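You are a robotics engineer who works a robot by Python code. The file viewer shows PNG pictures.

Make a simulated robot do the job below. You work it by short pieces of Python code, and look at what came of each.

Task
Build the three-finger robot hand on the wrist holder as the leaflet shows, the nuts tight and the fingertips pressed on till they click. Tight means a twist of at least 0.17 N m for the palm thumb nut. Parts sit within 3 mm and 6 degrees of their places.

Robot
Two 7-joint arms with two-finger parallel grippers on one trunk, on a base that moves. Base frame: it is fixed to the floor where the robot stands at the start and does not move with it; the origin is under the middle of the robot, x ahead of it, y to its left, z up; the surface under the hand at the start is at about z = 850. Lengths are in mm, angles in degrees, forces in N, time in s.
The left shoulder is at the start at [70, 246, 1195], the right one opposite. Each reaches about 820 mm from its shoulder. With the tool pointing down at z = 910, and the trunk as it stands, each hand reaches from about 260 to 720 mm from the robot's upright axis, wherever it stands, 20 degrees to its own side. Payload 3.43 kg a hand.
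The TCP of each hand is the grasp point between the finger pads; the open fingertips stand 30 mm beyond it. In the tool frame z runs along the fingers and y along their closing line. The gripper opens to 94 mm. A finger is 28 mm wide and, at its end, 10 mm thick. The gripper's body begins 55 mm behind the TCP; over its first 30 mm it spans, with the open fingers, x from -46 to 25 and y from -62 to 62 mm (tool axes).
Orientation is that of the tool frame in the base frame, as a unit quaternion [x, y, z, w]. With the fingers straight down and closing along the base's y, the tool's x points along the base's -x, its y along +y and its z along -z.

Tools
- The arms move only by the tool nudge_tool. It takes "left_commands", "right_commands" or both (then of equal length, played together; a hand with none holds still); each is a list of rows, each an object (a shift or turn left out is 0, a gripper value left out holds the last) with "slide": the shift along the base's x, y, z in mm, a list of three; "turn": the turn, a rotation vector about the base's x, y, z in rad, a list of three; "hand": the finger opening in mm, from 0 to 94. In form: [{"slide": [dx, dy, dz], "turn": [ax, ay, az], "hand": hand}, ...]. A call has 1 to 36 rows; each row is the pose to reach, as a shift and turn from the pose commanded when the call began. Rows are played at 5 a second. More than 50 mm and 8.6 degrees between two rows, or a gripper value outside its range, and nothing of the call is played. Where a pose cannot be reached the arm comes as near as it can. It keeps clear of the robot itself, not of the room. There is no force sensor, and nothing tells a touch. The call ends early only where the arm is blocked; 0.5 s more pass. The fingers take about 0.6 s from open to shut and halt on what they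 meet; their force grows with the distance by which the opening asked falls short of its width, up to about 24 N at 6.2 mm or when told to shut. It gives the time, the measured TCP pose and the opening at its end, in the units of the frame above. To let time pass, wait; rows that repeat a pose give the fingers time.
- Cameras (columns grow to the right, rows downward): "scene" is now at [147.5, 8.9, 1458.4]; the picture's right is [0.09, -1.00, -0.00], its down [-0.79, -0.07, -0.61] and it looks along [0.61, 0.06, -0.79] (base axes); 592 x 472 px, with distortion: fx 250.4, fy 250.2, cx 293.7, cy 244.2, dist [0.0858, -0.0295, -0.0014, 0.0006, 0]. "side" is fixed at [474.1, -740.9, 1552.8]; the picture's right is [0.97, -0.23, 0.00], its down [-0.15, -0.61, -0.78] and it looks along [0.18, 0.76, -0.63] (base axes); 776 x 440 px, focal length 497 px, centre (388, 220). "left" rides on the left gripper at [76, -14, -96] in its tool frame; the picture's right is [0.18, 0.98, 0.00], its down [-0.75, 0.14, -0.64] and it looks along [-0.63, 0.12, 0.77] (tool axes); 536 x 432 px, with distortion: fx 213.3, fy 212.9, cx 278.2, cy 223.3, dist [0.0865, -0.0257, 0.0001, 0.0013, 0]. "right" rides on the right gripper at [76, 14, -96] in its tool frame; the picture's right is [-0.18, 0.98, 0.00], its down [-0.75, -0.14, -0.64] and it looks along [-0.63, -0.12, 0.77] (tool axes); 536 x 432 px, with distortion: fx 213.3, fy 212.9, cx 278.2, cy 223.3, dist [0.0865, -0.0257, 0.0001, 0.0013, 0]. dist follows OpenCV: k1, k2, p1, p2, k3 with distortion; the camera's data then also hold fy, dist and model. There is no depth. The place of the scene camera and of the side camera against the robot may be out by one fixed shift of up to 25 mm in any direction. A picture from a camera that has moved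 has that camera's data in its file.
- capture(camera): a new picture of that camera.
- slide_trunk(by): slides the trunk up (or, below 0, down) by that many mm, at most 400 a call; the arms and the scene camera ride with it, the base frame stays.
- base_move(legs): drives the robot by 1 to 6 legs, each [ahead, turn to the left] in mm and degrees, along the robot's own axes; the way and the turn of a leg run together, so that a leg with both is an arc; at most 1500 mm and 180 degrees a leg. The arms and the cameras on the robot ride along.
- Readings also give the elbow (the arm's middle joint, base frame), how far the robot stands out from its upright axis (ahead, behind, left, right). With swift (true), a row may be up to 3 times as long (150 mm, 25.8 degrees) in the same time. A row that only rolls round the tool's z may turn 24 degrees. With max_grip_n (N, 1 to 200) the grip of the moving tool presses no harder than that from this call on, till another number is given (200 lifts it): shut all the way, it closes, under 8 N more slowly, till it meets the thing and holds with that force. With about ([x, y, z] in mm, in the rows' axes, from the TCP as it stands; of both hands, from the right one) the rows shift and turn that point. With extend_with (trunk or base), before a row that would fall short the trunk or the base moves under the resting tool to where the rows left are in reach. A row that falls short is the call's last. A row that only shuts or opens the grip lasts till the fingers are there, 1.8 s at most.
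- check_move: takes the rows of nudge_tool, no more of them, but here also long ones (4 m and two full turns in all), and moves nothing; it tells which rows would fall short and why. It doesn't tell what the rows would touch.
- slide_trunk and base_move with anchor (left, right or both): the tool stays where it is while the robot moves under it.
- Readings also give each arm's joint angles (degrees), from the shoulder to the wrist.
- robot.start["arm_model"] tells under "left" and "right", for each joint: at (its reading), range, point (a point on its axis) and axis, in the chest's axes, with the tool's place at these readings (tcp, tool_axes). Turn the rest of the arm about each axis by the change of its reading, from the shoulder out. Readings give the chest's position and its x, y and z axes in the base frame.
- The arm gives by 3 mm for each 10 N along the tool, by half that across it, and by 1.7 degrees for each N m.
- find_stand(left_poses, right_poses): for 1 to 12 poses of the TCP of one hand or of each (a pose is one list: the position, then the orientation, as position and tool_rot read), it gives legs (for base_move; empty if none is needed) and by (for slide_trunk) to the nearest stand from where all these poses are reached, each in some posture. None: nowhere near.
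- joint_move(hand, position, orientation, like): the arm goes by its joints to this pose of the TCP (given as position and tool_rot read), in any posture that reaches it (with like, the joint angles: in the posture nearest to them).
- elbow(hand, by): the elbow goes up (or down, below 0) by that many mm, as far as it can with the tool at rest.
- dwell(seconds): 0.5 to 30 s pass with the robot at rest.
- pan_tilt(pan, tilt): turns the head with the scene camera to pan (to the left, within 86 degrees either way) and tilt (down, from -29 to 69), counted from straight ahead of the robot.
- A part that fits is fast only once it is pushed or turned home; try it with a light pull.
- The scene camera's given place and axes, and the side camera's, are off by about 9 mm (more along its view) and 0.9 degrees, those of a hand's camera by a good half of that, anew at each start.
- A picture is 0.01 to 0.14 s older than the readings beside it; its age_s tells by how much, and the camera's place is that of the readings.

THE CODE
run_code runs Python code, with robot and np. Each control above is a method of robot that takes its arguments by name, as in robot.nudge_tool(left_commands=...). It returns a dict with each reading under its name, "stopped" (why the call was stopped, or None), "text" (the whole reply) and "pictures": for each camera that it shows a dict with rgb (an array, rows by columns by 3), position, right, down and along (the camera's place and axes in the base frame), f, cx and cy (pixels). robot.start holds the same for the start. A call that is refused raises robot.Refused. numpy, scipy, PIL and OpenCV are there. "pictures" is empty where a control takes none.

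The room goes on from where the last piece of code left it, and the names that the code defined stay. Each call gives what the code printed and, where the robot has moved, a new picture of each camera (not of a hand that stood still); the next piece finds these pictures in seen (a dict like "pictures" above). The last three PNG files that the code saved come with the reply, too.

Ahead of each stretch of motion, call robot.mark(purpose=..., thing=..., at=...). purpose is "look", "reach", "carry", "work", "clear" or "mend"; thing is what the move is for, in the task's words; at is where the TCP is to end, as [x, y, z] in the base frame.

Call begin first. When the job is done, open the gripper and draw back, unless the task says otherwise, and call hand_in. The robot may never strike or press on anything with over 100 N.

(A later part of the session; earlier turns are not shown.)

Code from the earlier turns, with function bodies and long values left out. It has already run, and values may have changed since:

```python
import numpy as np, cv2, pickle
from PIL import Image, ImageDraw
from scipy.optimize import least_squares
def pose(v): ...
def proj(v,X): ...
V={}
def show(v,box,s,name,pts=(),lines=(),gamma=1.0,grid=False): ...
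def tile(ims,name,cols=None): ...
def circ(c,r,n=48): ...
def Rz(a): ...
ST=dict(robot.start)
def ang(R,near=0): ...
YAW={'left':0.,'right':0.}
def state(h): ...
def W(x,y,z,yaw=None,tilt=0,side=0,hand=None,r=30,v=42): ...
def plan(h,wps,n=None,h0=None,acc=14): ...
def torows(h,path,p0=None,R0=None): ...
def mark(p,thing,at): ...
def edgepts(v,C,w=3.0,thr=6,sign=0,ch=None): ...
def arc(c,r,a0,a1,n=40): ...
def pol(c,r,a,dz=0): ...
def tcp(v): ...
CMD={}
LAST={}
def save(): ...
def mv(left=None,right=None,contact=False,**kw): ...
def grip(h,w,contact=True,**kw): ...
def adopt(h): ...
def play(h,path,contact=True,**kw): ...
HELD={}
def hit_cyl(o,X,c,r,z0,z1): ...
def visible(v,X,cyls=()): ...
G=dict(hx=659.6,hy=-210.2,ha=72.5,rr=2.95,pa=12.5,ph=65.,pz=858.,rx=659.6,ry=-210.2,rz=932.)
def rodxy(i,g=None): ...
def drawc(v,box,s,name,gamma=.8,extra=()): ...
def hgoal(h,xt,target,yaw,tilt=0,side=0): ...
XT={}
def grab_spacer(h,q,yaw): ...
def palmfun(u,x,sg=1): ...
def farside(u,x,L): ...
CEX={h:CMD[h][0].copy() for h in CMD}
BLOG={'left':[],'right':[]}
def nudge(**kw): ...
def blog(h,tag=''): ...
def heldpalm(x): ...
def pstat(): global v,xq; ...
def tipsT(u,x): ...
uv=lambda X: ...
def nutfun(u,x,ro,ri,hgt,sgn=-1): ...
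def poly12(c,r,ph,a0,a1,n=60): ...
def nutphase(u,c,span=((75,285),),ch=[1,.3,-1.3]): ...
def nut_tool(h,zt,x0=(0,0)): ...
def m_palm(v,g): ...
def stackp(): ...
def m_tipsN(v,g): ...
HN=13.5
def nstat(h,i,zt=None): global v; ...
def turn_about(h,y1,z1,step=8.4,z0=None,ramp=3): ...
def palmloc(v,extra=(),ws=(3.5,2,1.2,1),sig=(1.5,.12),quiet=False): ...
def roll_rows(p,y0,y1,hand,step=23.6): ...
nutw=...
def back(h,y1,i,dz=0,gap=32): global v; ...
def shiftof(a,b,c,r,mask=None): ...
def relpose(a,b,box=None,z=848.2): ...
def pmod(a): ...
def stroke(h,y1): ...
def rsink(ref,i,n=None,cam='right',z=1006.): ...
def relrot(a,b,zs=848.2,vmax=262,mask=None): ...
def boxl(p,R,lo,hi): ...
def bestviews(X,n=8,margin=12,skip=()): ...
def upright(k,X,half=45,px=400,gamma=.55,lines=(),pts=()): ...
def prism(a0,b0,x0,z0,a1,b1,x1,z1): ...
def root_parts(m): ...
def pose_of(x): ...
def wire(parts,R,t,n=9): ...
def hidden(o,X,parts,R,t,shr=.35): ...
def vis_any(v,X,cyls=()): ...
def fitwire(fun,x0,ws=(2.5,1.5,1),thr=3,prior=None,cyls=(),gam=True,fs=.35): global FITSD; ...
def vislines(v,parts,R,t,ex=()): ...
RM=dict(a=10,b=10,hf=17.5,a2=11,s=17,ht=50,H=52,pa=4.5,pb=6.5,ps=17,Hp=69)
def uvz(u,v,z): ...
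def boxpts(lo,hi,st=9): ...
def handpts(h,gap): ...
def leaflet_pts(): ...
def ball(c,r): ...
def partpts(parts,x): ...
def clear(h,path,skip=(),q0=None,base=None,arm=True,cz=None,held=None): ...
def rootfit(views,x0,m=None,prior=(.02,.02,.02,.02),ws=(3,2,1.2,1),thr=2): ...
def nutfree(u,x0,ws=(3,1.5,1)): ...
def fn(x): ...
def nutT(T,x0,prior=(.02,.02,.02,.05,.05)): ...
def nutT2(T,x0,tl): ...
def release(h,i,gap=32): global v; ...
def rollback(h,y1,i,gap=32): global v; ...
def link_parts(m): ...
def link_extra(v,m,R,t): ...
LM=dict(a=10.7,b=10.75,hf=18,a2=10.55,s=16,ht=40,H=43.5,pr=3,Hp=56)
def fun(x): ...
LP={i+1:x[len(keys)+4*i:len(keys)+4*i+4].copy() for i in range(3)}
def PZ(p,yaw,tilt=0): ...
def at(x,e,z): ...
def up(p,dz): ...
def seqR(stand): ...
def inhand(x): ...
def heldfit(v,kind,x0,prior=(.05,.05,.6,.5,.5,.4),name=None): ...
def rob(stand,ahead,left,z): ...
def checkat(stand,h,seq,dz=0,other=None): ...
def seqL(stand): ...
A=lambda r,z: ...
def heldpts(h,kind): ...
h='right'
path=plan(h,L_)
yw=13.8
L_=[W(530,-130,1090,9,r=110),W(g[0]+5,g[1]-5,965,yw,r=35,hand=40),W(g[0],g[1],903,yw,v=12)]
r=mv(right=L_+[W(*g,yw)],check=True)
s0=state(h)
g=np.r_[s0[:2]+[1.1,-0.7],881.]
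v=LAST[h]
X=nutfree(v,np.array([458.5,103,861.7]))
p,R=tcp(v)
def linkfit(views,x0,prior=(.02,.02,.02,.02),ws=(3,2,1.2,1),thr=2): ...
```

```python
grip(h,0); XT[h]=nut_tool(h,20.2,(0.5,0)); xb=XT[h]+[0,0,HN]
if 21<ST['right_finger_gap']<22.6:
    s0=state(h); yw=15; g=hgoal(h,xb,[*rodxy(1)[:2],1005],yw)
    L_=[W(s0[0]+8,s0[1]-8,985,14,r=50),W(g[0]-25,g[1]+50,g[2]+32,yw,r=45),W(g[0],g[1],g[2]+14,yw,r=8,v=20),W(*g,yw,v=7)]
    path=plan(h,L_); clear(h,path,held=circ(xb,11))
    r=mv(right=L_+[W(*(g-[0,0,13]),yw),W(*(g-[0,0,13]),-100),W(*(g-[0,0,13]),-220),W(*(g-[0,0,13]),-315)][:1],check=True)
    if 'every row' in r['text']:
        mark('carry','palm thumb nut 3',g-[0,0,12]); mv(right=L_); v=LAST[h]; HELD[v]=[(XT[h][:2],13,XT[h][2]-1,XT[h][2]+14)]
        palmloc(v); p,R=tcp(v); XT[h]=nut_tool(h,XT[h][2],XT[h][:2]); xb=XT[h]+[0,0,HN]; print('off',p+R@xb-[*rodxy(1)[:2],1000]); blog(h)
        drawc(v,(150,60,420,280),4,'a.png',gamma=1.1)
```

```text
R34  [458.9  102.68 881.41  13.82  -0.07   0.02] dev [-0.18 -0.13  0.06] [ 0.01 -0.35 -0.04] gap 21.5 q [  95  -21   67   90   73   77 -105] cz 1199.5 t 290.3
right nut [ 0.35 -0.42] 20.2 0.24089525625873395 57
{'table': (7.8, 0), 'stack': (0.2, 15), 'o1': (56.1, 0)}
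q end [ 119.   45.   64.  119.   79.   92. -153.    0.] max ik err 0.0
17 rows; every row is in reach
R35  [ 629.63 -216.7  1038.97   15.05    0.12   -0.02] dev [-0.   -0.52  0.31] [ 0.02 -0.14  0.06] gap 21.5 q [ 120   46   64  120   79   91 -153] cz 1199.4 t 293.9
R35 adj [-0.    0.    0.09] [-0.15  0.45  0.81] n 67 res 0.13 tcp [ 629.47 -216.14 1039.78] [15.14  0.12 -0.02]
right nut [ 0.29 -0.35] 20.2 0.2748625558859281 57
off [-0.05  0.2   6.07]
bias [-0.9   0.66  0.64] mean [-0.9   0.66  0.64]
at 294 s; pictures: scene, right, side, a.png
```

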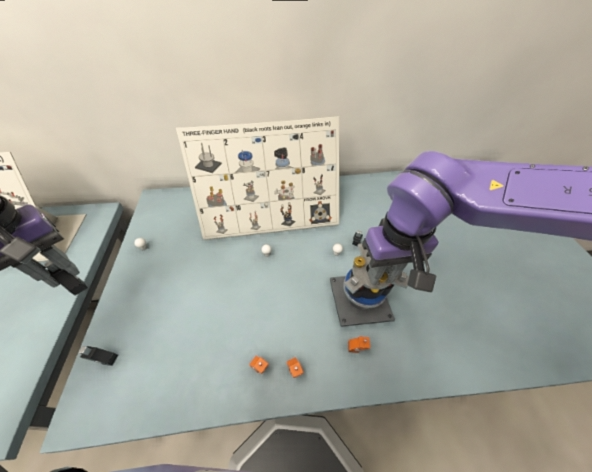

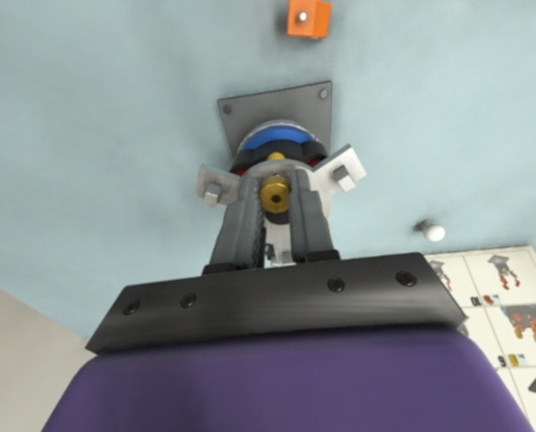

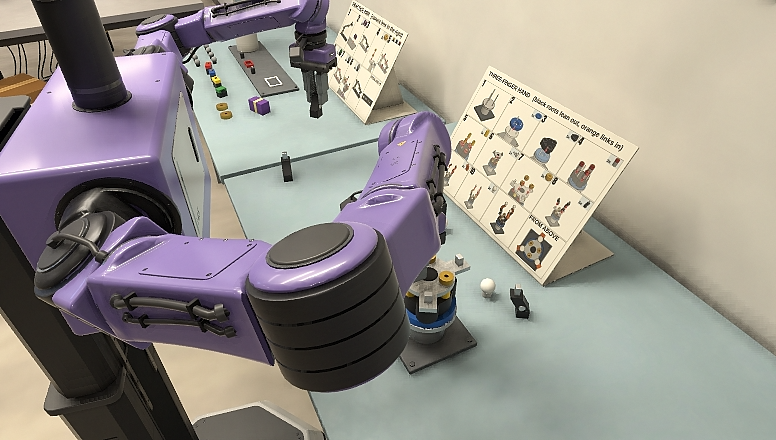

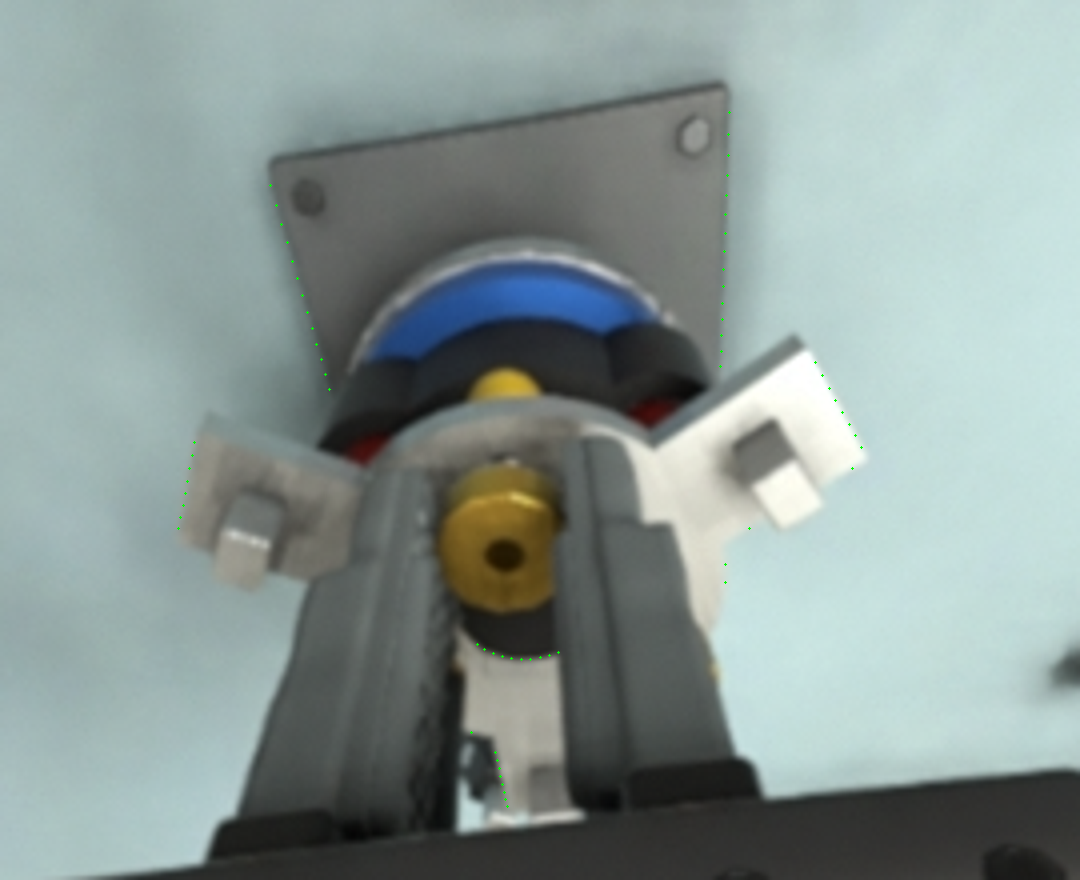

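```python
adopt(h); s0=state(h); g=hgoal(h,xb,[*rodxy(1)[:2],1000],15)
mv(right=[W(g[0],g[1],g[2]+1.5,15,r=1,v=3),W(g[0],g[1],g[2]-4,15,v=2.5)],contact=True)
v=LAST[h]; HELD[v]=[(XT[h][:2],13,XT[h][2]-1,XT[h][2]+14)]
palmloc(v); p,R=tcp(v); x_=nut_tool(h,XT[h][2],XT[h][:2]); print('off',p+R@(x_+[0,0,HN])-[*rodxy(1)[:2],1000]); blog(h)
s0=state(h); pd=s0[:3]-[0,0,5.5]
print(robot.check_move(right_commands=torows(h,np.array([[*pd,8,0,0,0]]+roll_rows(pd,8,-315,0))))['text'][:200])
show(v,(235,160,320,235),8,'a.png',gamma=.7);
```

```text
adopted [ 629.47 -216.14 1039.78   15.14    0.12   -0.02]
R36  [ 629.59 -216.33 1029.7    15.     -0.      0.  ] dev [ 0.3   0.5  -1.25] [ 0.11 -0.25  0.05] gap 21.5 q [ 119   45   63  120   78   90 -152] cz 1199.5 t 295.2
R36 adj [-0.07 -0.03  0.04] [0.   0.15 1.1 ] n 65 res 0.13 tcp [ 629.93 -215.73 1029.59] [15.09  0.29 -0.03]
right nut [ 0.24 -0.42] 20.2 0.27256457611582435 56
off [ 0.58  0.57 -4.11]
bias [-0.56  1.25  0.52] mean [-0.73  0.95  0.58]
every row is in reach
at 295 s; pictures: scene, right, side, a.png
```

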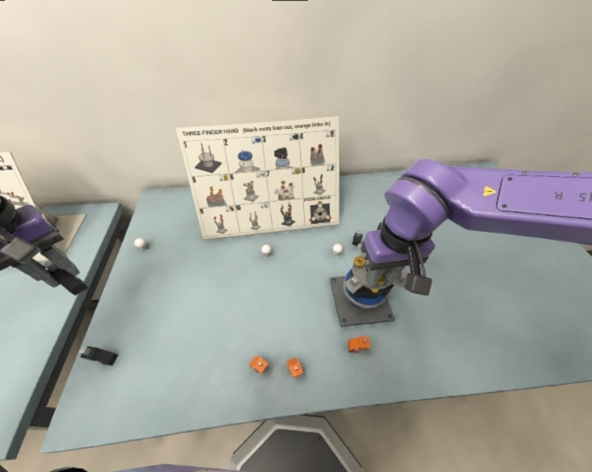

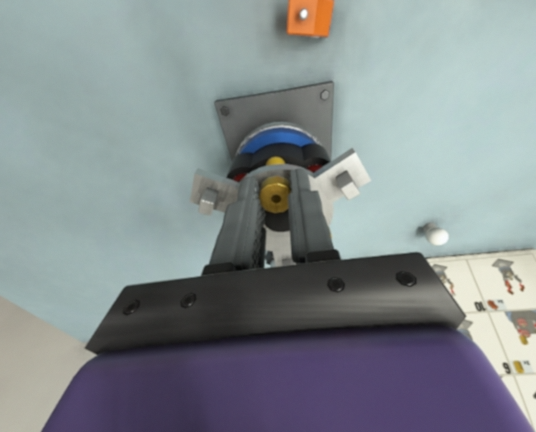

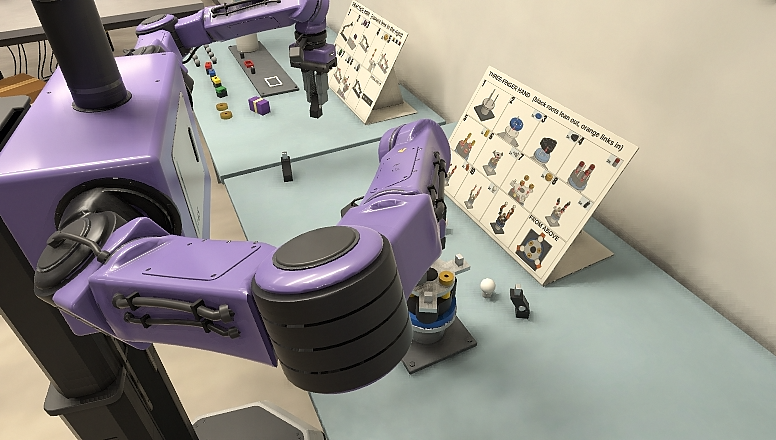

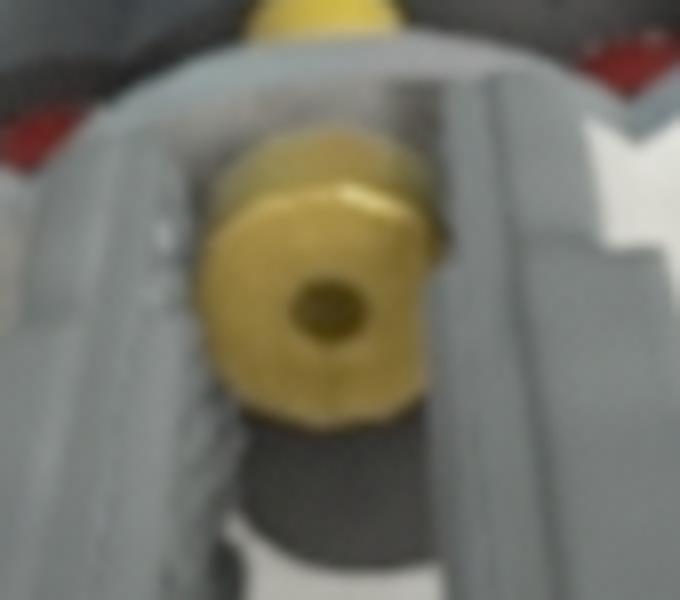

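```python
s0=state(h); pc=s0[:3]+[-.4,-.8,0]; pd=pc-[0,0,5]
mark('work','palm thumb nut 3',pc-[0,0,3.5])
play(h,[[*(pc-[0,0,2]),15,0,0,0],[*(pc-[0,0,3.8]),13,0,0,0],[*pd,6,0,0,0]]+roll_rows(pd,6,-315,0))
v=LAST[h]; HELD[v]=[([0,0],13,17,35)]; palmloc(v); blog(h); print('phase',nutphase(v+'t',[0,0,20],((135,225),(-45,45))))
p=np.r_[pd[:2],1026.3]; NUTS=[2,0,1]
play(h,[[*p,-315,0,0,0],[*p,-315,0,0,32]]+roll_rows(p,-315,15,32)); v=LAST[h]; HELD[v]=[]; palmloc(v); blog(h); ZN=nutw(v,1,1007)-.6
nutfree(v,np.r_[rodxy(1)[:2],1006.8]); show(v,(235,160,320,235),8,'a.png',gamma=.7);
```

```text
R37  [ 629.19 -217.13 1024.7  -315.     -0.      0.  ] dev [0.28 1.08 2.18] [ 0.17 -0.23 -0.08] gap 21.5 q [ 95  50  88 120  59 109 172] cz 1197.5 t 299.1
R37 adj [-0.08 -0.08  0.  ] [0.4  0.66 0.34] n 48 res 0.14 tcp [ 630.   -215.51 1027.25] [-315.08    0.28   -0.15]
bias [-0.09  2.27  3.19] mean [-0.51  1.39  1.45]
phase (np.float64(28.60232011617734), np.float64(0.10114036796942835), np.float64(11.297081348668156))
R38  [ 629.19 -217.13 1026.3    15.     -0.      0.  ] dev [-0.34  0.8  -1.08] [ 0.22 -0.16 -0.12] gap 31.7 q [ 118   46   63  120   78   90 -152] cz 1197.8 t 303.1
R38 adj [-0.13 -0.02  0.05] [0.29 0.1  0.47] n 80 res 0.13 tcp [ 629.17 -216.37 1025.7 ] [14.93  0.2   0.04]
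bias [-0.92  1.41  0.04] mean [-0.61  1.4   1.1 ]
nut top z [1008.59] 0.4473358037202324 51 phase [18.31  0.08 11.17]
nut [ 630.82 -216.06 1006.8 ] 0.24069070440868573 52 phase [15.88  0.08 11.38]
at 303 s; pictures: scene, right, side, a.png
```

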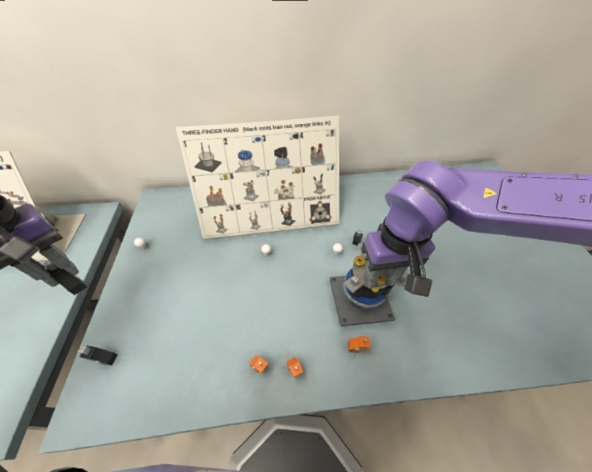

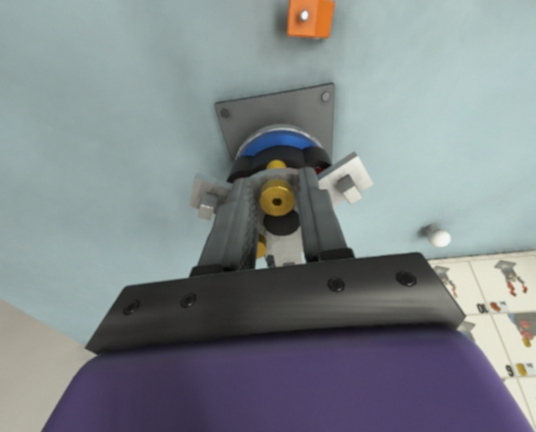

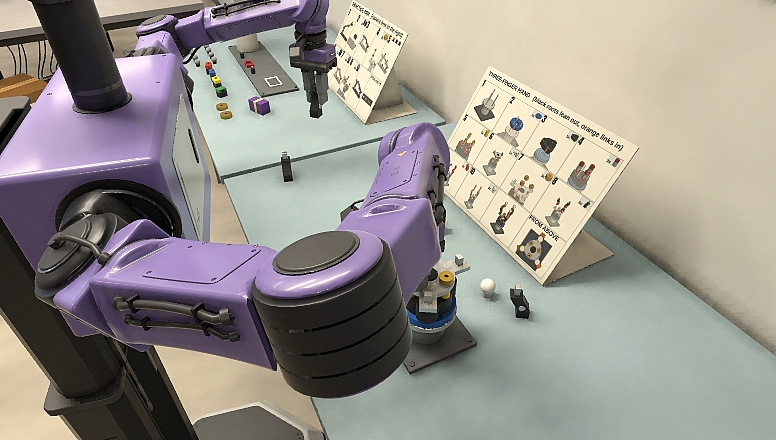

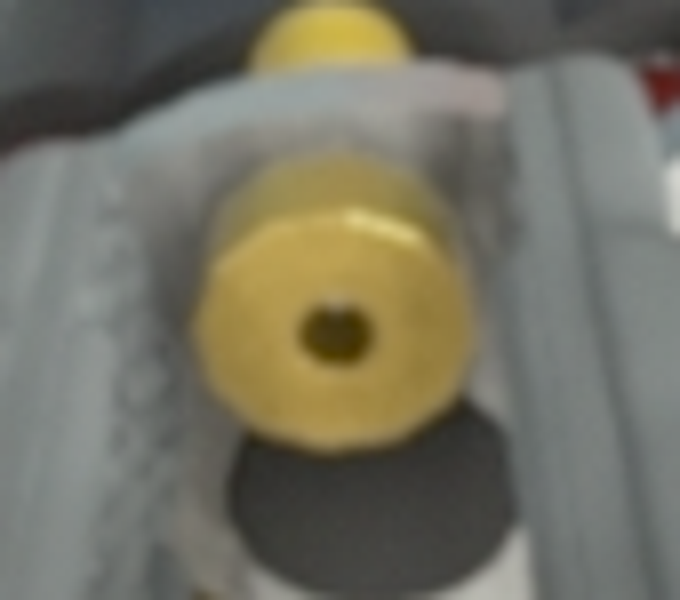

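```python
s0=state(h); p=s0[:3]+[.5,.5,0]
play(h,[[*p,15,0,0,32],[*p,15,0,0,0]]+roll_rows(p,15,-300,0)); ZN=1006.5
z1=back(h,30,1); ZN=z1-1
ph,lag,gp=stroke(h,-315); z2=back(h,15,1); ZN=z2-1
if z2<1007.6:
    ph,lag,gp=stroke(h,-300); z3=back(h,30,1); ZN=z3-1
v=LAST[h]; show(v,(235,160,320,235),8,'a.png',gamma=.7);
```

```text
R39  [ 629.69 -216.63 1026.3  -300.     -0.      0.  ] dev [-0.43  0.31 -0.94] [-0.07 -0.12 -0.08] gap 21.6 q [ 96  50  86 120  59 108 157] cz 1198.7 t 306.9
R40  [ 629.69 -216.63 1026.3    30.     -0.      0.  ] dev [ 0.81  0.25 -2.05] [ 0.23 -0.16 -0.04] gap 31.5 q [ 119   45   62  120   79   88 -166] cz 1198.5 t 310.7
R40 adj [-0.06 -0.06 -0.02] [-0.58  0.54  0.88] n 69 res 0.12 tcp [ 630.03 -215.98 1025.18] [29.94  0.28  0.03]
nut top z [1007.66] 0.25090750197710165 61 phase [ 1.5   0.08 11.33]
R41  [ 629.69 -216.63 1026.3  -315.     -0.      0.  ] dev [-4.48 -3.32 -0.91] [-0.46  0.64  0.01] gap 21.4 q [ 96  49  87 120  59 110 171] cz 1197.5 t 314.9
  phase in tool 3.9 0.15 lag 0.03 0.01 gap 21.4
R42  [ 629.69 -216.63 1026.3    15.     -0.      0.  ] dev [ 0.06  0.28 -1.  ] [ 0.14 -0.25 -0.2 ] gap 31.1 q [ 120   45   62  120   79   89 -152] cz 1195.5 t 318.9
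R42 adj [-0.07 -0.01  0.03] [0.25 0.4  0.28] n 81 res 0.12 tcp [ 630.02 -216.03 1025.6 ] [14.83  0.27 -0.  ]
nut top z [1006.56] 0.4567150415967834 51 phase [17.98  0.09 11.34]
R43  [ 629.69 -216.63 1026.3  -300.     -0.      0.  ] dev [-0.16  0.38 -0.77] [ 0.29 -0.14 -0.28] gap 21.5 q [ 97  50  85 120  60 106 158] cz 1200.1 t 322.7
  phase in tool 1.7 0.12 lag -0.25 -0.28 gap 21.5
R44  [ 629.69 -216.63 1026.3    30.     -0.      0.  ] dev [ 0.51 -0.44 -1.23] [ 0.17 -0.14 -0.11] gap 31.6 q [ 120   45   61  120   80   88 -167] cz 1196.8 t 326.5
R44 adj [-0.06 -0.08 -0.03] [0.09 0.86 0.9 ] n 70 res 0.13 tcp [ 630.43 -216.34 1026.05] [29.86  0.24 -0.01]
nut top z [1005.66] 0.25768784674528494 58 phase [ 1.67  0.12 11.44]
at 327 s; pictures: scene, right, side, a.png
```

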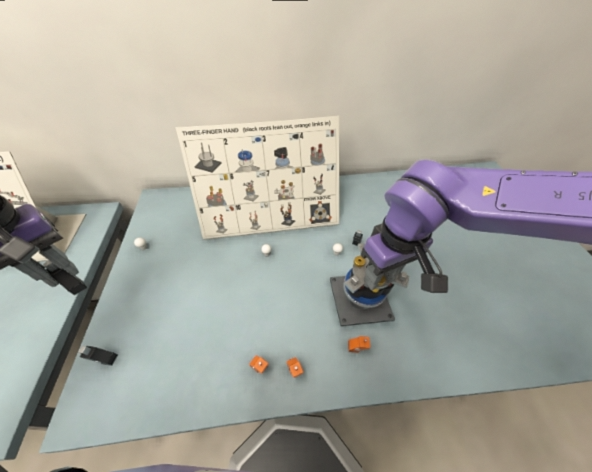

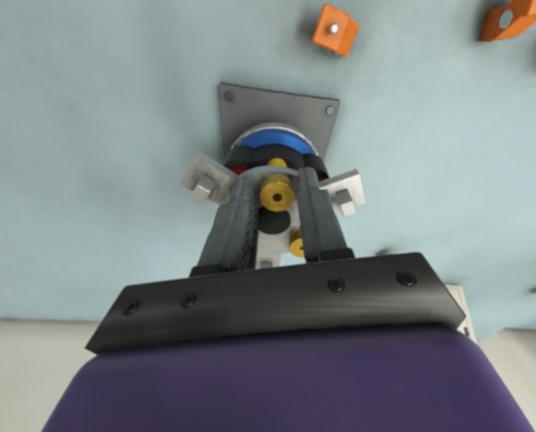

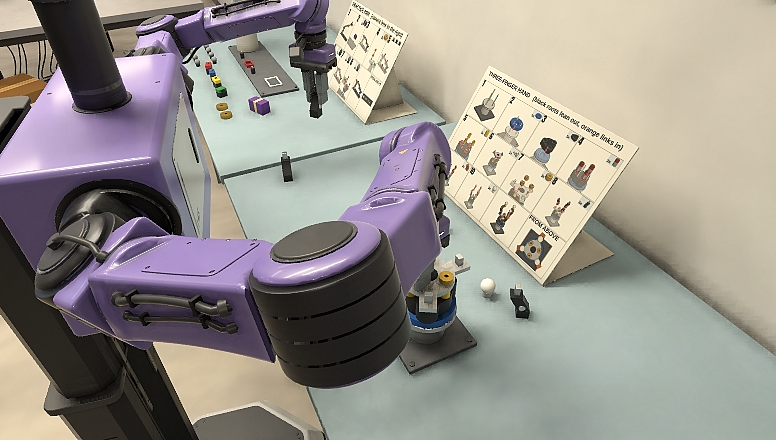

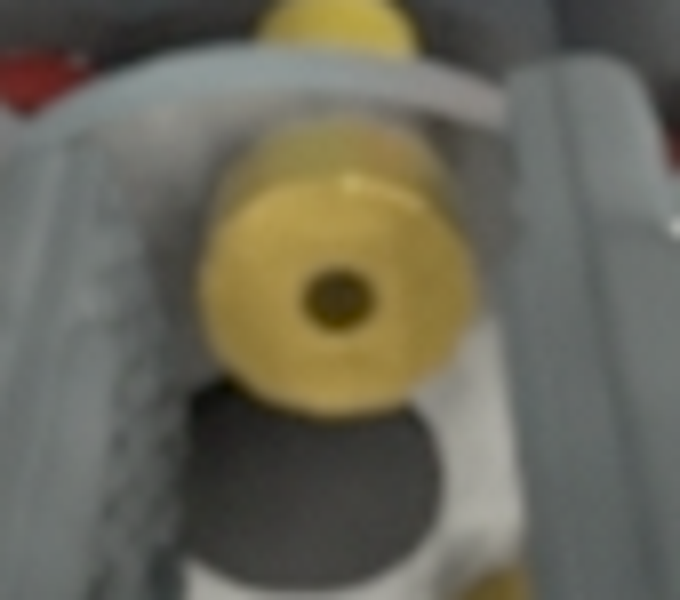

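```python
s0=state(h); p=s0[:3]
play(h,[[*p,30,0,0,0]]+roll_rows(p,30,-195,0)+[[*p,y,0,0,0] for y in np.linspace(-195,-225,5)[1:]]); a=LAST[h]
print(nutphase(a+'t',[0,0,21.5],((135,225),(-45,45)))); HELD[a]=[([0,0],13,17,35)]; palmloc(a)
show(a,(235,160,320,235),8,'a.png',gamma=.7);
```

```text
R45  [ 629.69 -216.63 1026.3  -225.     -0.      0.  ] dev [ 0.15 -1.05 -0.97] [ 0.01  0.17 -0.05] gap 21.7 q [104  49  78 120  66 102  85] cz 1197.3 t 330.3
(np.float64(1.1156635920249094), np.float64(0.047162584946101635), np.float64(11.210908005476261))
R45 adj [-0.01  0.24 -0.05] [1.69 0.2  0.79] n 57 res 0.11 tcp [ 631.17 -217.47 1026.29] [-225.09    0.29    0.29]
at 330 s; pictures: scene, right, side, a.png
```

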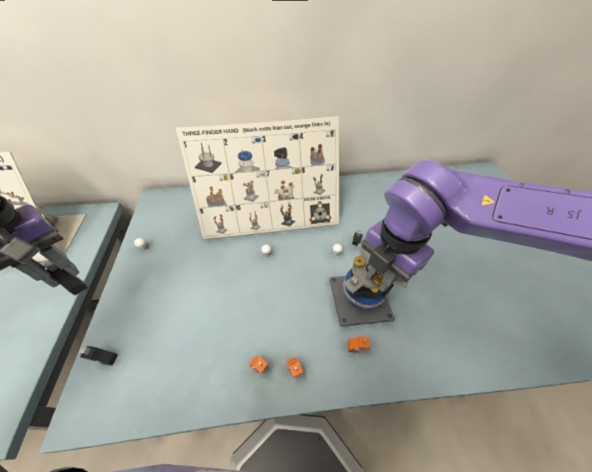

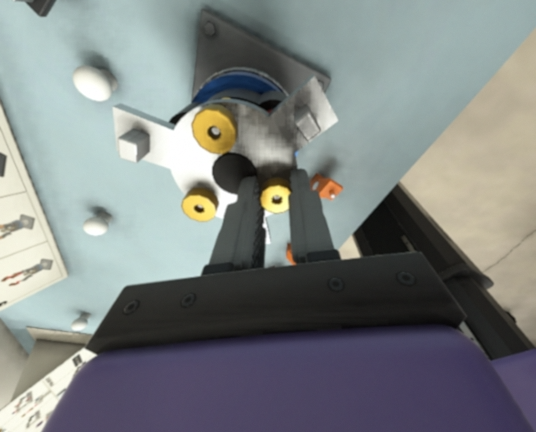

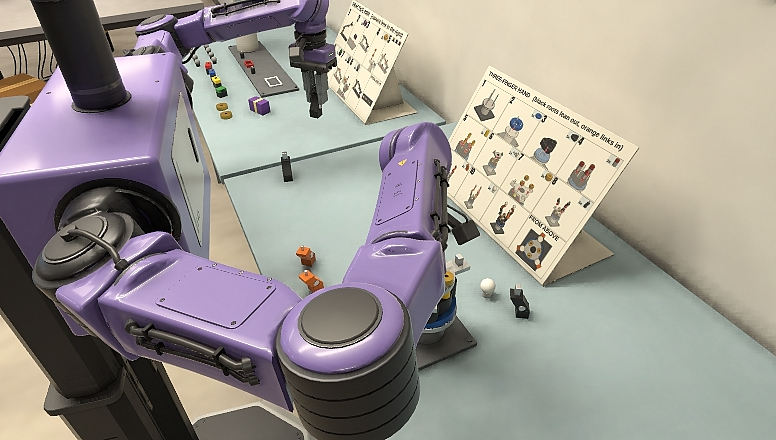

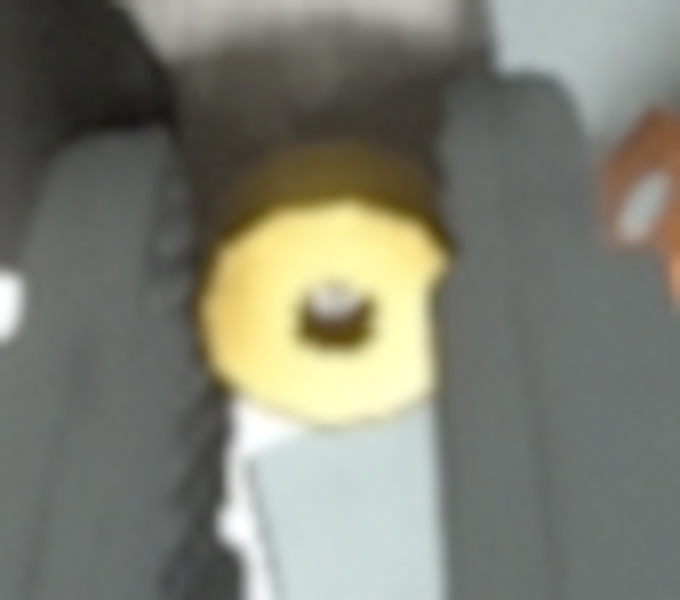

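```python
play(h,[[*p,y,0,0,0] for y in np.linspace(-225,-261,6)[1:]]); a=LAST[h]; print(nutphase(a+'t',[0,0,21.5],((135,225),(-45,45))))
print('phase before',nutphase('R45',np.r_[rodxy(1)[:2],1004.3],((135,225),(-45,45))))
ZN=1004.5; tq=release(h,1,36); print(relrot(a,v))
tile([show(k,[235,160,320,230],9,None,gamma=.8) for k in(a,v)],'a.png')
```

```text
R46  [ 629.69 -216.63 1026.3  -261.     -0.      0.  ] dev [-0.99  0.24 -0.51] [0.1  0.18 0.36] gap 21.7 q [102  49  81 120  64 104 120] cz 1197.3 t 331.8
(np.float64(0.7159469037171383), np.float64(0.07495761381418603), np.float64(10.950231381700158))
phase before (np.float64(14.421903666830971), np.float64(0.08329520103139093), np.float64(11.121231089603052))
R47  [ 629.69 -216.63 1026.3  -261.     -0.      0.  ] dev [-0.27  0.36 -0.95] [ 0.15  0.14 -0.2 ] gap 35.7 q [102  49  81 120  64 104 120] cz 1198.0 t 332.3
nut top z [1005.47] 0.24781775018024504 58 phase [ 9.55  0.06 10.66]
  spring-back -0.54 deg = 0.32 N m; fingers at phase 9.0
(array([-0.01,  0.01, -0.54,  0.25,  0.11, -0.13]), 180)
at 332 s; pictures: scene, right, side, a.png
```

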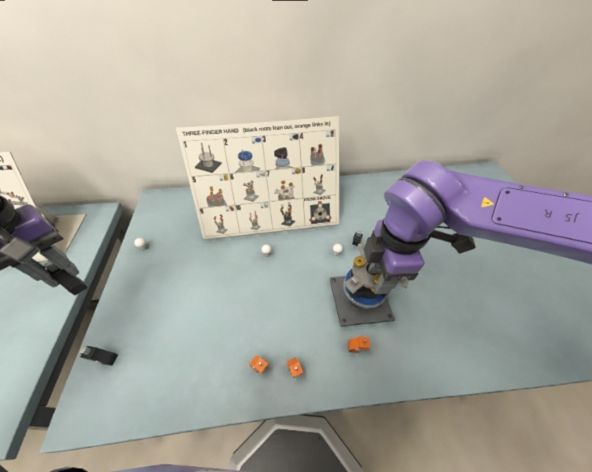

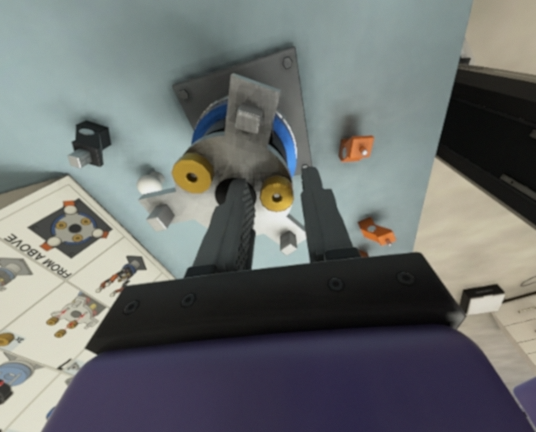

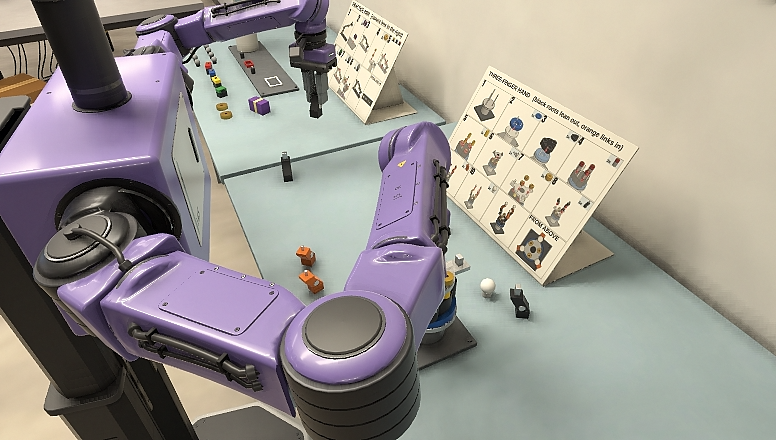

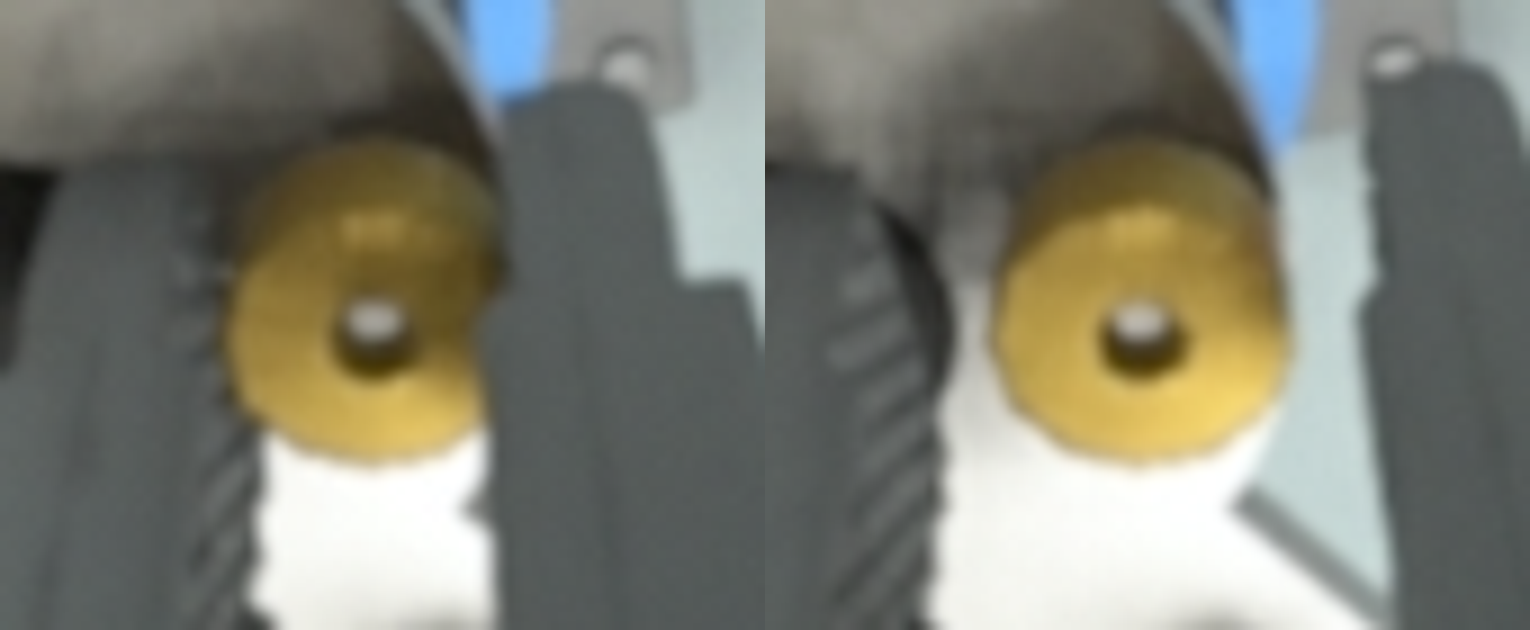

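```python
save(); print(G)
PV_=['L93','L97','L100','L102','L104','L106','L108','L109','L110','L112','R35','R38','R40','R42','R45','R47']
def peg_parts(q): return [(prism(q[0],q[1],0,0,q[0],q[1],0,q[2]),[4,5,6,7,8,9,10,11])]
def pegpose(i,q): # q: r, da, dx, dy
    a=G['aa']-60+120*i+q[1]; return np.r_[pol([G['ax']+q[2],G['ay']+q[3],G['az']],q[0],a),a]
cy=[(rodxy(i),12,992,1006) for i in range(3)]
def fun(x):
    o=[]
    for j,v in enumerate(PV_):
        for i in range(3):
            R,t=pose_of(pegpose(i,x[3:7])); o.append((v,peg_parts(x[:3]),R,t+x[7+3*j:10+3*j],[]))
    return o
x0=np.r_[4.4,5.8,15,58,0,0,0,np.zeros(3*len(PV_))]
x,res,n=fitwire(fun,x0,ws=(3,2,1.2,1),thr=2.5,prior=np.r_[[.05]*7,[1.]*(3*len(PV_))],cyls=cy)
print(x[:7],FITSD[:7],res,n); print(x[7:].reshape(-1,3).round(1).tolist())
ims=[]
for v,parts,R,t,ex in fun(x):
    c=t+[0,0,8]; u=proj(v,c)[0]
    if 10<u[0]<526 and 10<u[1]<270 and visible(v,c[None])[0]: ims.append(upright(v,c,16,240,gamma=1.2,lines=vislines(v,parts,R,t)))
tile(ims[:32],'a.png',8)
```

```text
{'hx': np.float64(659.6674183791847), 'hy': np.float64(-210.0550312633076), 'ha': np.float64(72.46617004057869), 'rr': np.float64(2.962700787452706), 'pa': np.float64(12.505011317055045), 'ph': np.float64(65.49033864179073), 'pz': np.float64(855.5995537995626), 'rx': np.float64(659.4876653059682), 'ry': np.float64(-209.76704852563924), 'rz': np.float64(931.7973739362666), 'pz2': np.float64(849.9737507033323), 'ph2': np.float64(65.38100488894506), 'rb': 918.6, 'bx': np.float64(659.6458782905235), 'by': np.float64(-210.33201263563896), 'ba': np.float64(72.71022096223108), 'bz': np.float64(961.9858039898312), 'tz': np.float64(998.610664513362), 'mz': np.float64(973.6641521778063), 'm0x': np.float64(635.838663565092), 'm0y': np.float64(-185.49084231657002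), 'm1x': np.float64(649.3114446798443), 'm1y': np.float64(-242.49784555083215), 'm2x': np.float64(692.9696467957867), 'm2y': np.float64(-203.29315850082364), 'mr': np.float64(12.085538493729976), 'ax': 659.7, 'ay': -210.0, 'aa': 72.4, 'az': 990.5, 'dz': 992.5, 'dr': 14.881472578101771}
[ 4.16  5.51 16.35 56.23 -0.18 -0.08 -0.12] [0.02 0.02 0.29 0.11 0.01 0.14 0.12] 0.25 1612
[[-0.5, 0.3, 2.6], [-0.6, -1.2, 1.0], [-0.0, -0.2, 1.3], [-0.0, -0.1, 1.2], [0.1, -0.1, 0.3], [-0.1, -0.3, 1.3], [0.2, -0.0, -0.2], [0.1, -0.1, 0.2], [0.1, -0.0, -0.5], [3.8, 1.7, 1.7], [0.4, 0.0, -0.9], [-0.1, 0.1, -0.0], [0.3, 0.1, -0.6], [-0.1, 0.1, -0.1], [-0.2, 0.1, 0.1], [0.0, 0.2, -0.2]]
at 332 s; pictures: a.png
```

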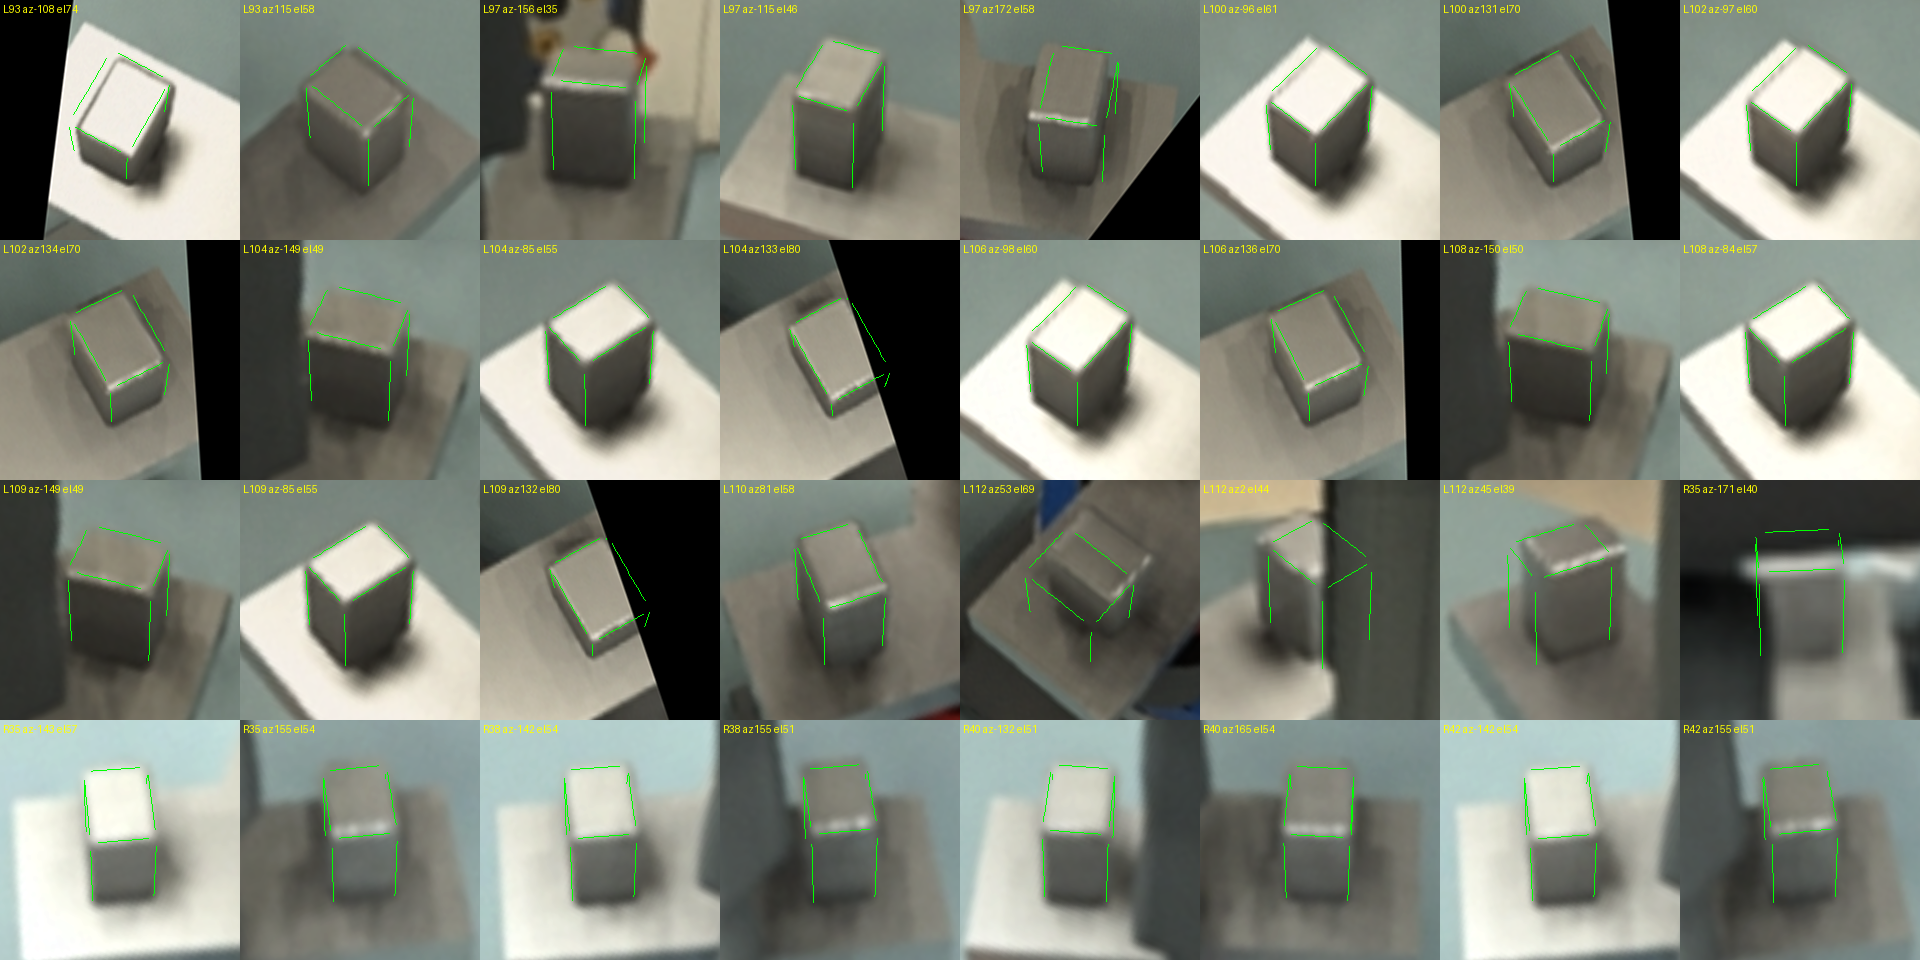

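```python
src='''
T_=dict(pa=4.3,pb=5.7,ph=16.5,pr=56.,da=-.1,dx=0.,dy=0.,nz=1004.2,nr=11.15,hr=3.2,dz=992.5,dr=14.9,re=70.,aw=13.,rd=42.)
def pegx(i,T=None):
    T=T or T_; a=12.4+120*i+T['da']; return np.r_[pol([659.7+T['dx'],-210+T['dy'],990.5],T['pr'],a),a]
def pegparts(T): return [(prism(T['pa'],T['pb'],0,0,T['pa'],T['pb'],0,T['ph']),[4,5,6,7,8,9,10,11])]
ROOTS={}; LINKS={}; TIPS={}
def solids(T):
    S=[(pegparts(T),*pose_of(pegx(i,T))) for i in range(3) if i not in ROOTS]
    S+=[(root_parts(RM)[:(3 if i in LINKS else 4)],*pose_of(x)) for i,x in ROOTS.items()]
    S+=[(link_parts(LM),*pose_of(x)) for i,x in LINKS.items()]
    return S
_F={}
def topcurves(v,T):
    o=pose(V[v])[1] if v not in _F else _F[v]; fa=lambda c:np.degrees(np.arctan2(o[1]-c[1],o[0]-c[0])); L=[]
    c0=np.array([659.7+T['dx'],-210+T['dy'],990.5])
    for parts,R,t in solids(T): L+=wire(parts,R,t,7)
    for i,x in LINKS.items():
        if i not in TIPS: L+=link_extra(v,LM,*pose_of(x))
    for i in range(3):
        c=np.r_[rodxy(i)[:2],T['nz']]; a=fa(c); L+=[arc(c,T['hr'],a+100,a+260,8),arc(c,T['hr'],a-70,a+70,8),arc(c,T['nr'],a+100,a+260,20),arc(c,T['nr'],a-60,a+60,14)]
        R=Rz(12.4+120*i+T['da']); f=np.linspace(0,1,9)[:,None]
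        for A,B,n in[([T['re'],-T['aw']+2,0],[T['re'],T['aw']-2,0],[1,0,0]),([43,T['aw'],0],[T['re']-2,T['aw'],0],[0,1,0]),([43,-T['aw'],0],[T['re']-2,-T['aw'],0],[0,-1,0])]:
            C=(np.array(A)*(1-f)+np.array(B)*f)@R.T+c0
            if (o-C[4])@(R@n)<-3: L.append(C)
        for k in range(4):
            a0=12.4+120*i+22+19*k; C=arc(c0,T['rd'],a0,a0+17,6)
            if (o-C[3])[:2]@(C[3]-c0)[:2]<-3*42: L.append(C)
    c=np.r_[c0[:2],T['dz']]; a=fa(c); L.append(arc(c,T['dr'],a+80,a+280,30))
    for k in range(4):
        c=np.array([G['hx'],G['hy'],G['pz']]); n=pol([0,0,0],1,G['pa']+90*k); u=pol([0,0,0],1,G['pa']+90*k+90)
        if (o-c)@n<G['ph']-8: L.append(c+n*G['ph']+np.linspace(-58,58,16)[:,None]*u)
    return L
HOLD={}   # view -> (parts,R,t) in the tool frame
def topedges(v,T,w,thr=2.5):
    _F[v]=o=pose(V[v])[1]; Cs=topcurves(v,T); X=np.vstack(Cs); c=[659.7,-210,0]
    cy=[(rodxy(i),10.6,991,1003.7) for i in range(3)]+[(c,50,850,980),(c,41,980,989.5)]+[(pol(c,r_,12.4+120*i),12.3,982,989.5) for i in range(3) for r_ in(46,52,57)]+[(x[:2],14.5,x[2]-27,x[2]+14) for x in TIPS.values()]
    ok=visible(v,X,cy) if V[v]['cam'] in('left','right') else ~np.any([hit_cyl(o,X,*q) for q in cy],0)
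    for parts,R,t in solids(T): ok&=~hidden(o,X,parts,R,t)
    if v in HOLD:
        p,Rt=tcp(v); parts,R,t=HOLD[v]; ok&=~hidden(o,X,parts,Rt@R,p+Rt@t,shr=-1.5)
    e=[edgepts(v,C,w,thr) for C in Cs]
    return np.vstack([q[0] for q in e]),np.vstack([q[1] for q in e]),ok&np.concatenate([q[2] for q in e])
def topres(v,T,e):
    X=np.vstack(topcurves(v,T))
    return ((proj(v,X[e[2]])-e[0][e[2]])*e[1][e[2]]).sum(1) if e[2].any() else np.zeros(0)
TE={}
def toploc(v,ws=(4,2.5,1.5,1),sig=(1.5,.2),reset=True,quiet=False):
    w=V[v]
    if reset or 'adj' not in w: w['adj']=np.zeros(6)
    for ww in ws:
        e=TE[v]=topedges(v,T_,ww); X=np.vstack(topcurves(v,T_))[e[2]]
        def f(a):
            w['adj']=a; return np.r_[a[:3]/np.radians(sig[1]),a[3:]/sig[0],((proj(v,X)-e[0][e[2]])*e[1][e[2]]).sum(1)/.5]
        s=least_squares(f,w['adj'],x_scale=[.002]*3+[1]*3,loss='soft_l1' if ww>2 else 'cauchy',f_scale=.8); w['adj']=s.x
    if not quiet: print(v,'adj',np.degrees(s.x[:3]),s.x[3:],'n',len(X),'res',np.median(np.abs(s.fun[6:])*.5).round(2),*(('tcp',tcp(v)[0],ang(tcp(v)[1],YAW[w['cam']])) if w['cam'] in YAW else ()))
def drawtop(v,box,s,name,gamma=.8,extra=()):
    im=show(v,box,s,None,gamma=gamma,lines=list(extra)); d=ImageDraw.Draw(im); X=np.vstack(topcurves(v,T_))[TE[v][2]]
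    for u in (proj(v,X)-np.array([int(box[0]),int(box[1])])+0.5)*s-0.5: d.ellipse([u[0]-1,u[1]-1,u[0]+1,u[1]+1],fill=(0,255,0))
    if name: im.save(name)
    return im
'''
open('lib16.py','w').write(src); exec(src)
PV_=['L102','L104','L106','L108','L109','L110','L111','L112','L93','L97','L100','R35','R38','R40','R42','R44','R45','R46','R47','R31']
# in the earlier views not all nuts were seated: mask the rods whose nut was missing or high
MASK={v:[] for v in PV_}
for v in PV_:
    n=int(v[1:])
    if v[0]=='L': MASK[v]=[1]+([0] if n<110 else [])
    elif n<45: MASK[v]=[1]
_topedges=topedges
def topedges(v,T,w,thr=2.5):
    e,N,ok=_topedges(v,T,w,thr); X=np.vstack(topcurves(v,T))
    for i in MASK.get(v,[]):
        ok&=~((np.linalg.norm(X[:,:2]-rodxy(i)[:2],axis=1)<12)&(X[:,2]>1000))
        ok&=~hit_cyl(_F[v],X,rodxy(i),12.5,991,1010)
    return e,N,ok
for v in PV_: toploc(v)
```

```text
L102 adj [ 0.55  0.35 -0.06] [ 0.23 -2.54 -0.44] n 208 res 0.24 tcp [ 668.52 -181.08 1025.73] [34.91  0.28  0.9 ]
L104 adj [ 0.71  0.35 -0.01] [ 1.16 -1.5  -0.59] n 224 res 0.32 tcp [ 668.08 -181.98 1026.04] [49.8   0.64  0.91]
L106 adj [ 0.04  0.18 -0.13] [-0.44 -0.79 -0.27] n 206 res 0.29 tcp [ 667.43 -181.87 1025.51] [34.75  0.14  0.45]
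L108 adj [0.7  0.44 0.05] [ 1.63 -1.24 -1.39] n 218 res 0.28 tcp [ 668.98 -180.77 1026.15] [50.04  0.71  0.72]
L109 adj [ 0.16  0.19 -0.11] [ 0.68 -0.77 -0.39] n 210 res 0.27 tcp [ 667.64 -181.5  1025.5 ] [49.89  0.26  0.4 ]
L110 adj [ 0.11 -0.02 -0.03] [0.34 0.49 0.01] n 92 res 0.23 tcp [ 669.03 -180.07 1026.42] [215.08   0.24   0.14]
L111 adj [0.02 0.01 0.21] [ 0.44  0.3  -0.18] n 200 res 0.25 tcp [ 669.03 -180.31 1026.03] [185.51   0.42  -0.07]
L112 adj [-0.05 -0.14  0.05] [ 0.12  0.11 -0.09] n 227 res 0.26 tcp [ 669.36 -180.44 1026.19] [184.81   0.27   0.02]
L93 adj [1.11 0.41 0.09] [ 1.52 -3.23 -0.23] n 230 res 0.22 tcp [ 680.03 -232.97 1026.45] [-34.29  -0.92   0.72]
L97 adj [-0.08  0.13 -0.05] [0.27 0.26 0.5 ] n 227 res 0.23 tcp [ 657.07 -187.53 1040.37] [35.03 19.73  0.26]
L100 adj [0.76 0.32 0.04] [ 1.19 -2.24 -0.42] n 208 res 0.24 tcp [ 670.56 -180.53 1026.39] [34.79  0.38  0.72]
R35 adj [-0.02  0.1   0.02] [0.18 0.67 1.02] n 161 res 0.24 tcp [ 629.64 -216.04 1039.86] [-344.93    0.02   -0.01]
R38 adj [-0.13  0.07 -0.02] [0.64 0.21 0.57] n 148 res 0.23 tcp [ 629.37 -216.36 1025.67] [-345.14    0.1     0.06]
R40 adj [-0.12 -0.   -0.18] [-0.47  1.01  0.92] n 161 res 0.23 tcp [ 630.11 -215.8  1025.12] [-330.22    0.2     0.02]
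R42 adj [-0.1   0.12 -0.06] [0.69 0.67 0.42] n 146 res 0.14 tcp [ 630.25 -215.94 1025.56] [-345.27    0.14    0.  ]
R44 adj [-0.1   0.02 -0.2 ] [0.21 1.3  1.16] n 163 res 0.23 tcp [ 630.47 -216.2  1026.16] [-330.31    0.14   -0.  ]
R45 adj [ 1.39  0.17 -0.29] [ 0.95 -3.02 -1.71] n 214 res 0.35 tcp [ 630.84 -218.17 1025.33] [-225.33    1.23   -0.75]
R46 adj [ 0.47  0.17 -0.1 ] [ 1.25 -1.06 -0.91] n 259 res 0.34 tcp [ 629.79 -216.67 1025.51] [-260.73    0.62    0.26]
R47 adj [ 0.65  0.14 -0.01] [ 0.52 -1.94 -0.37] n 283 res 0.28 tcp [ 629.71 -217.12 1025.87] [-261.21    0.84    0.15]
R31 adj [-0.09  0.04 -0.04] [0.05 2.47 0.26] n 170 res 0.25 tcp [ 589.32 -306.19 1151.09] [-354.96    0.02   -0.05]
at 332 s; pictures: none, as the robot has not moved
```

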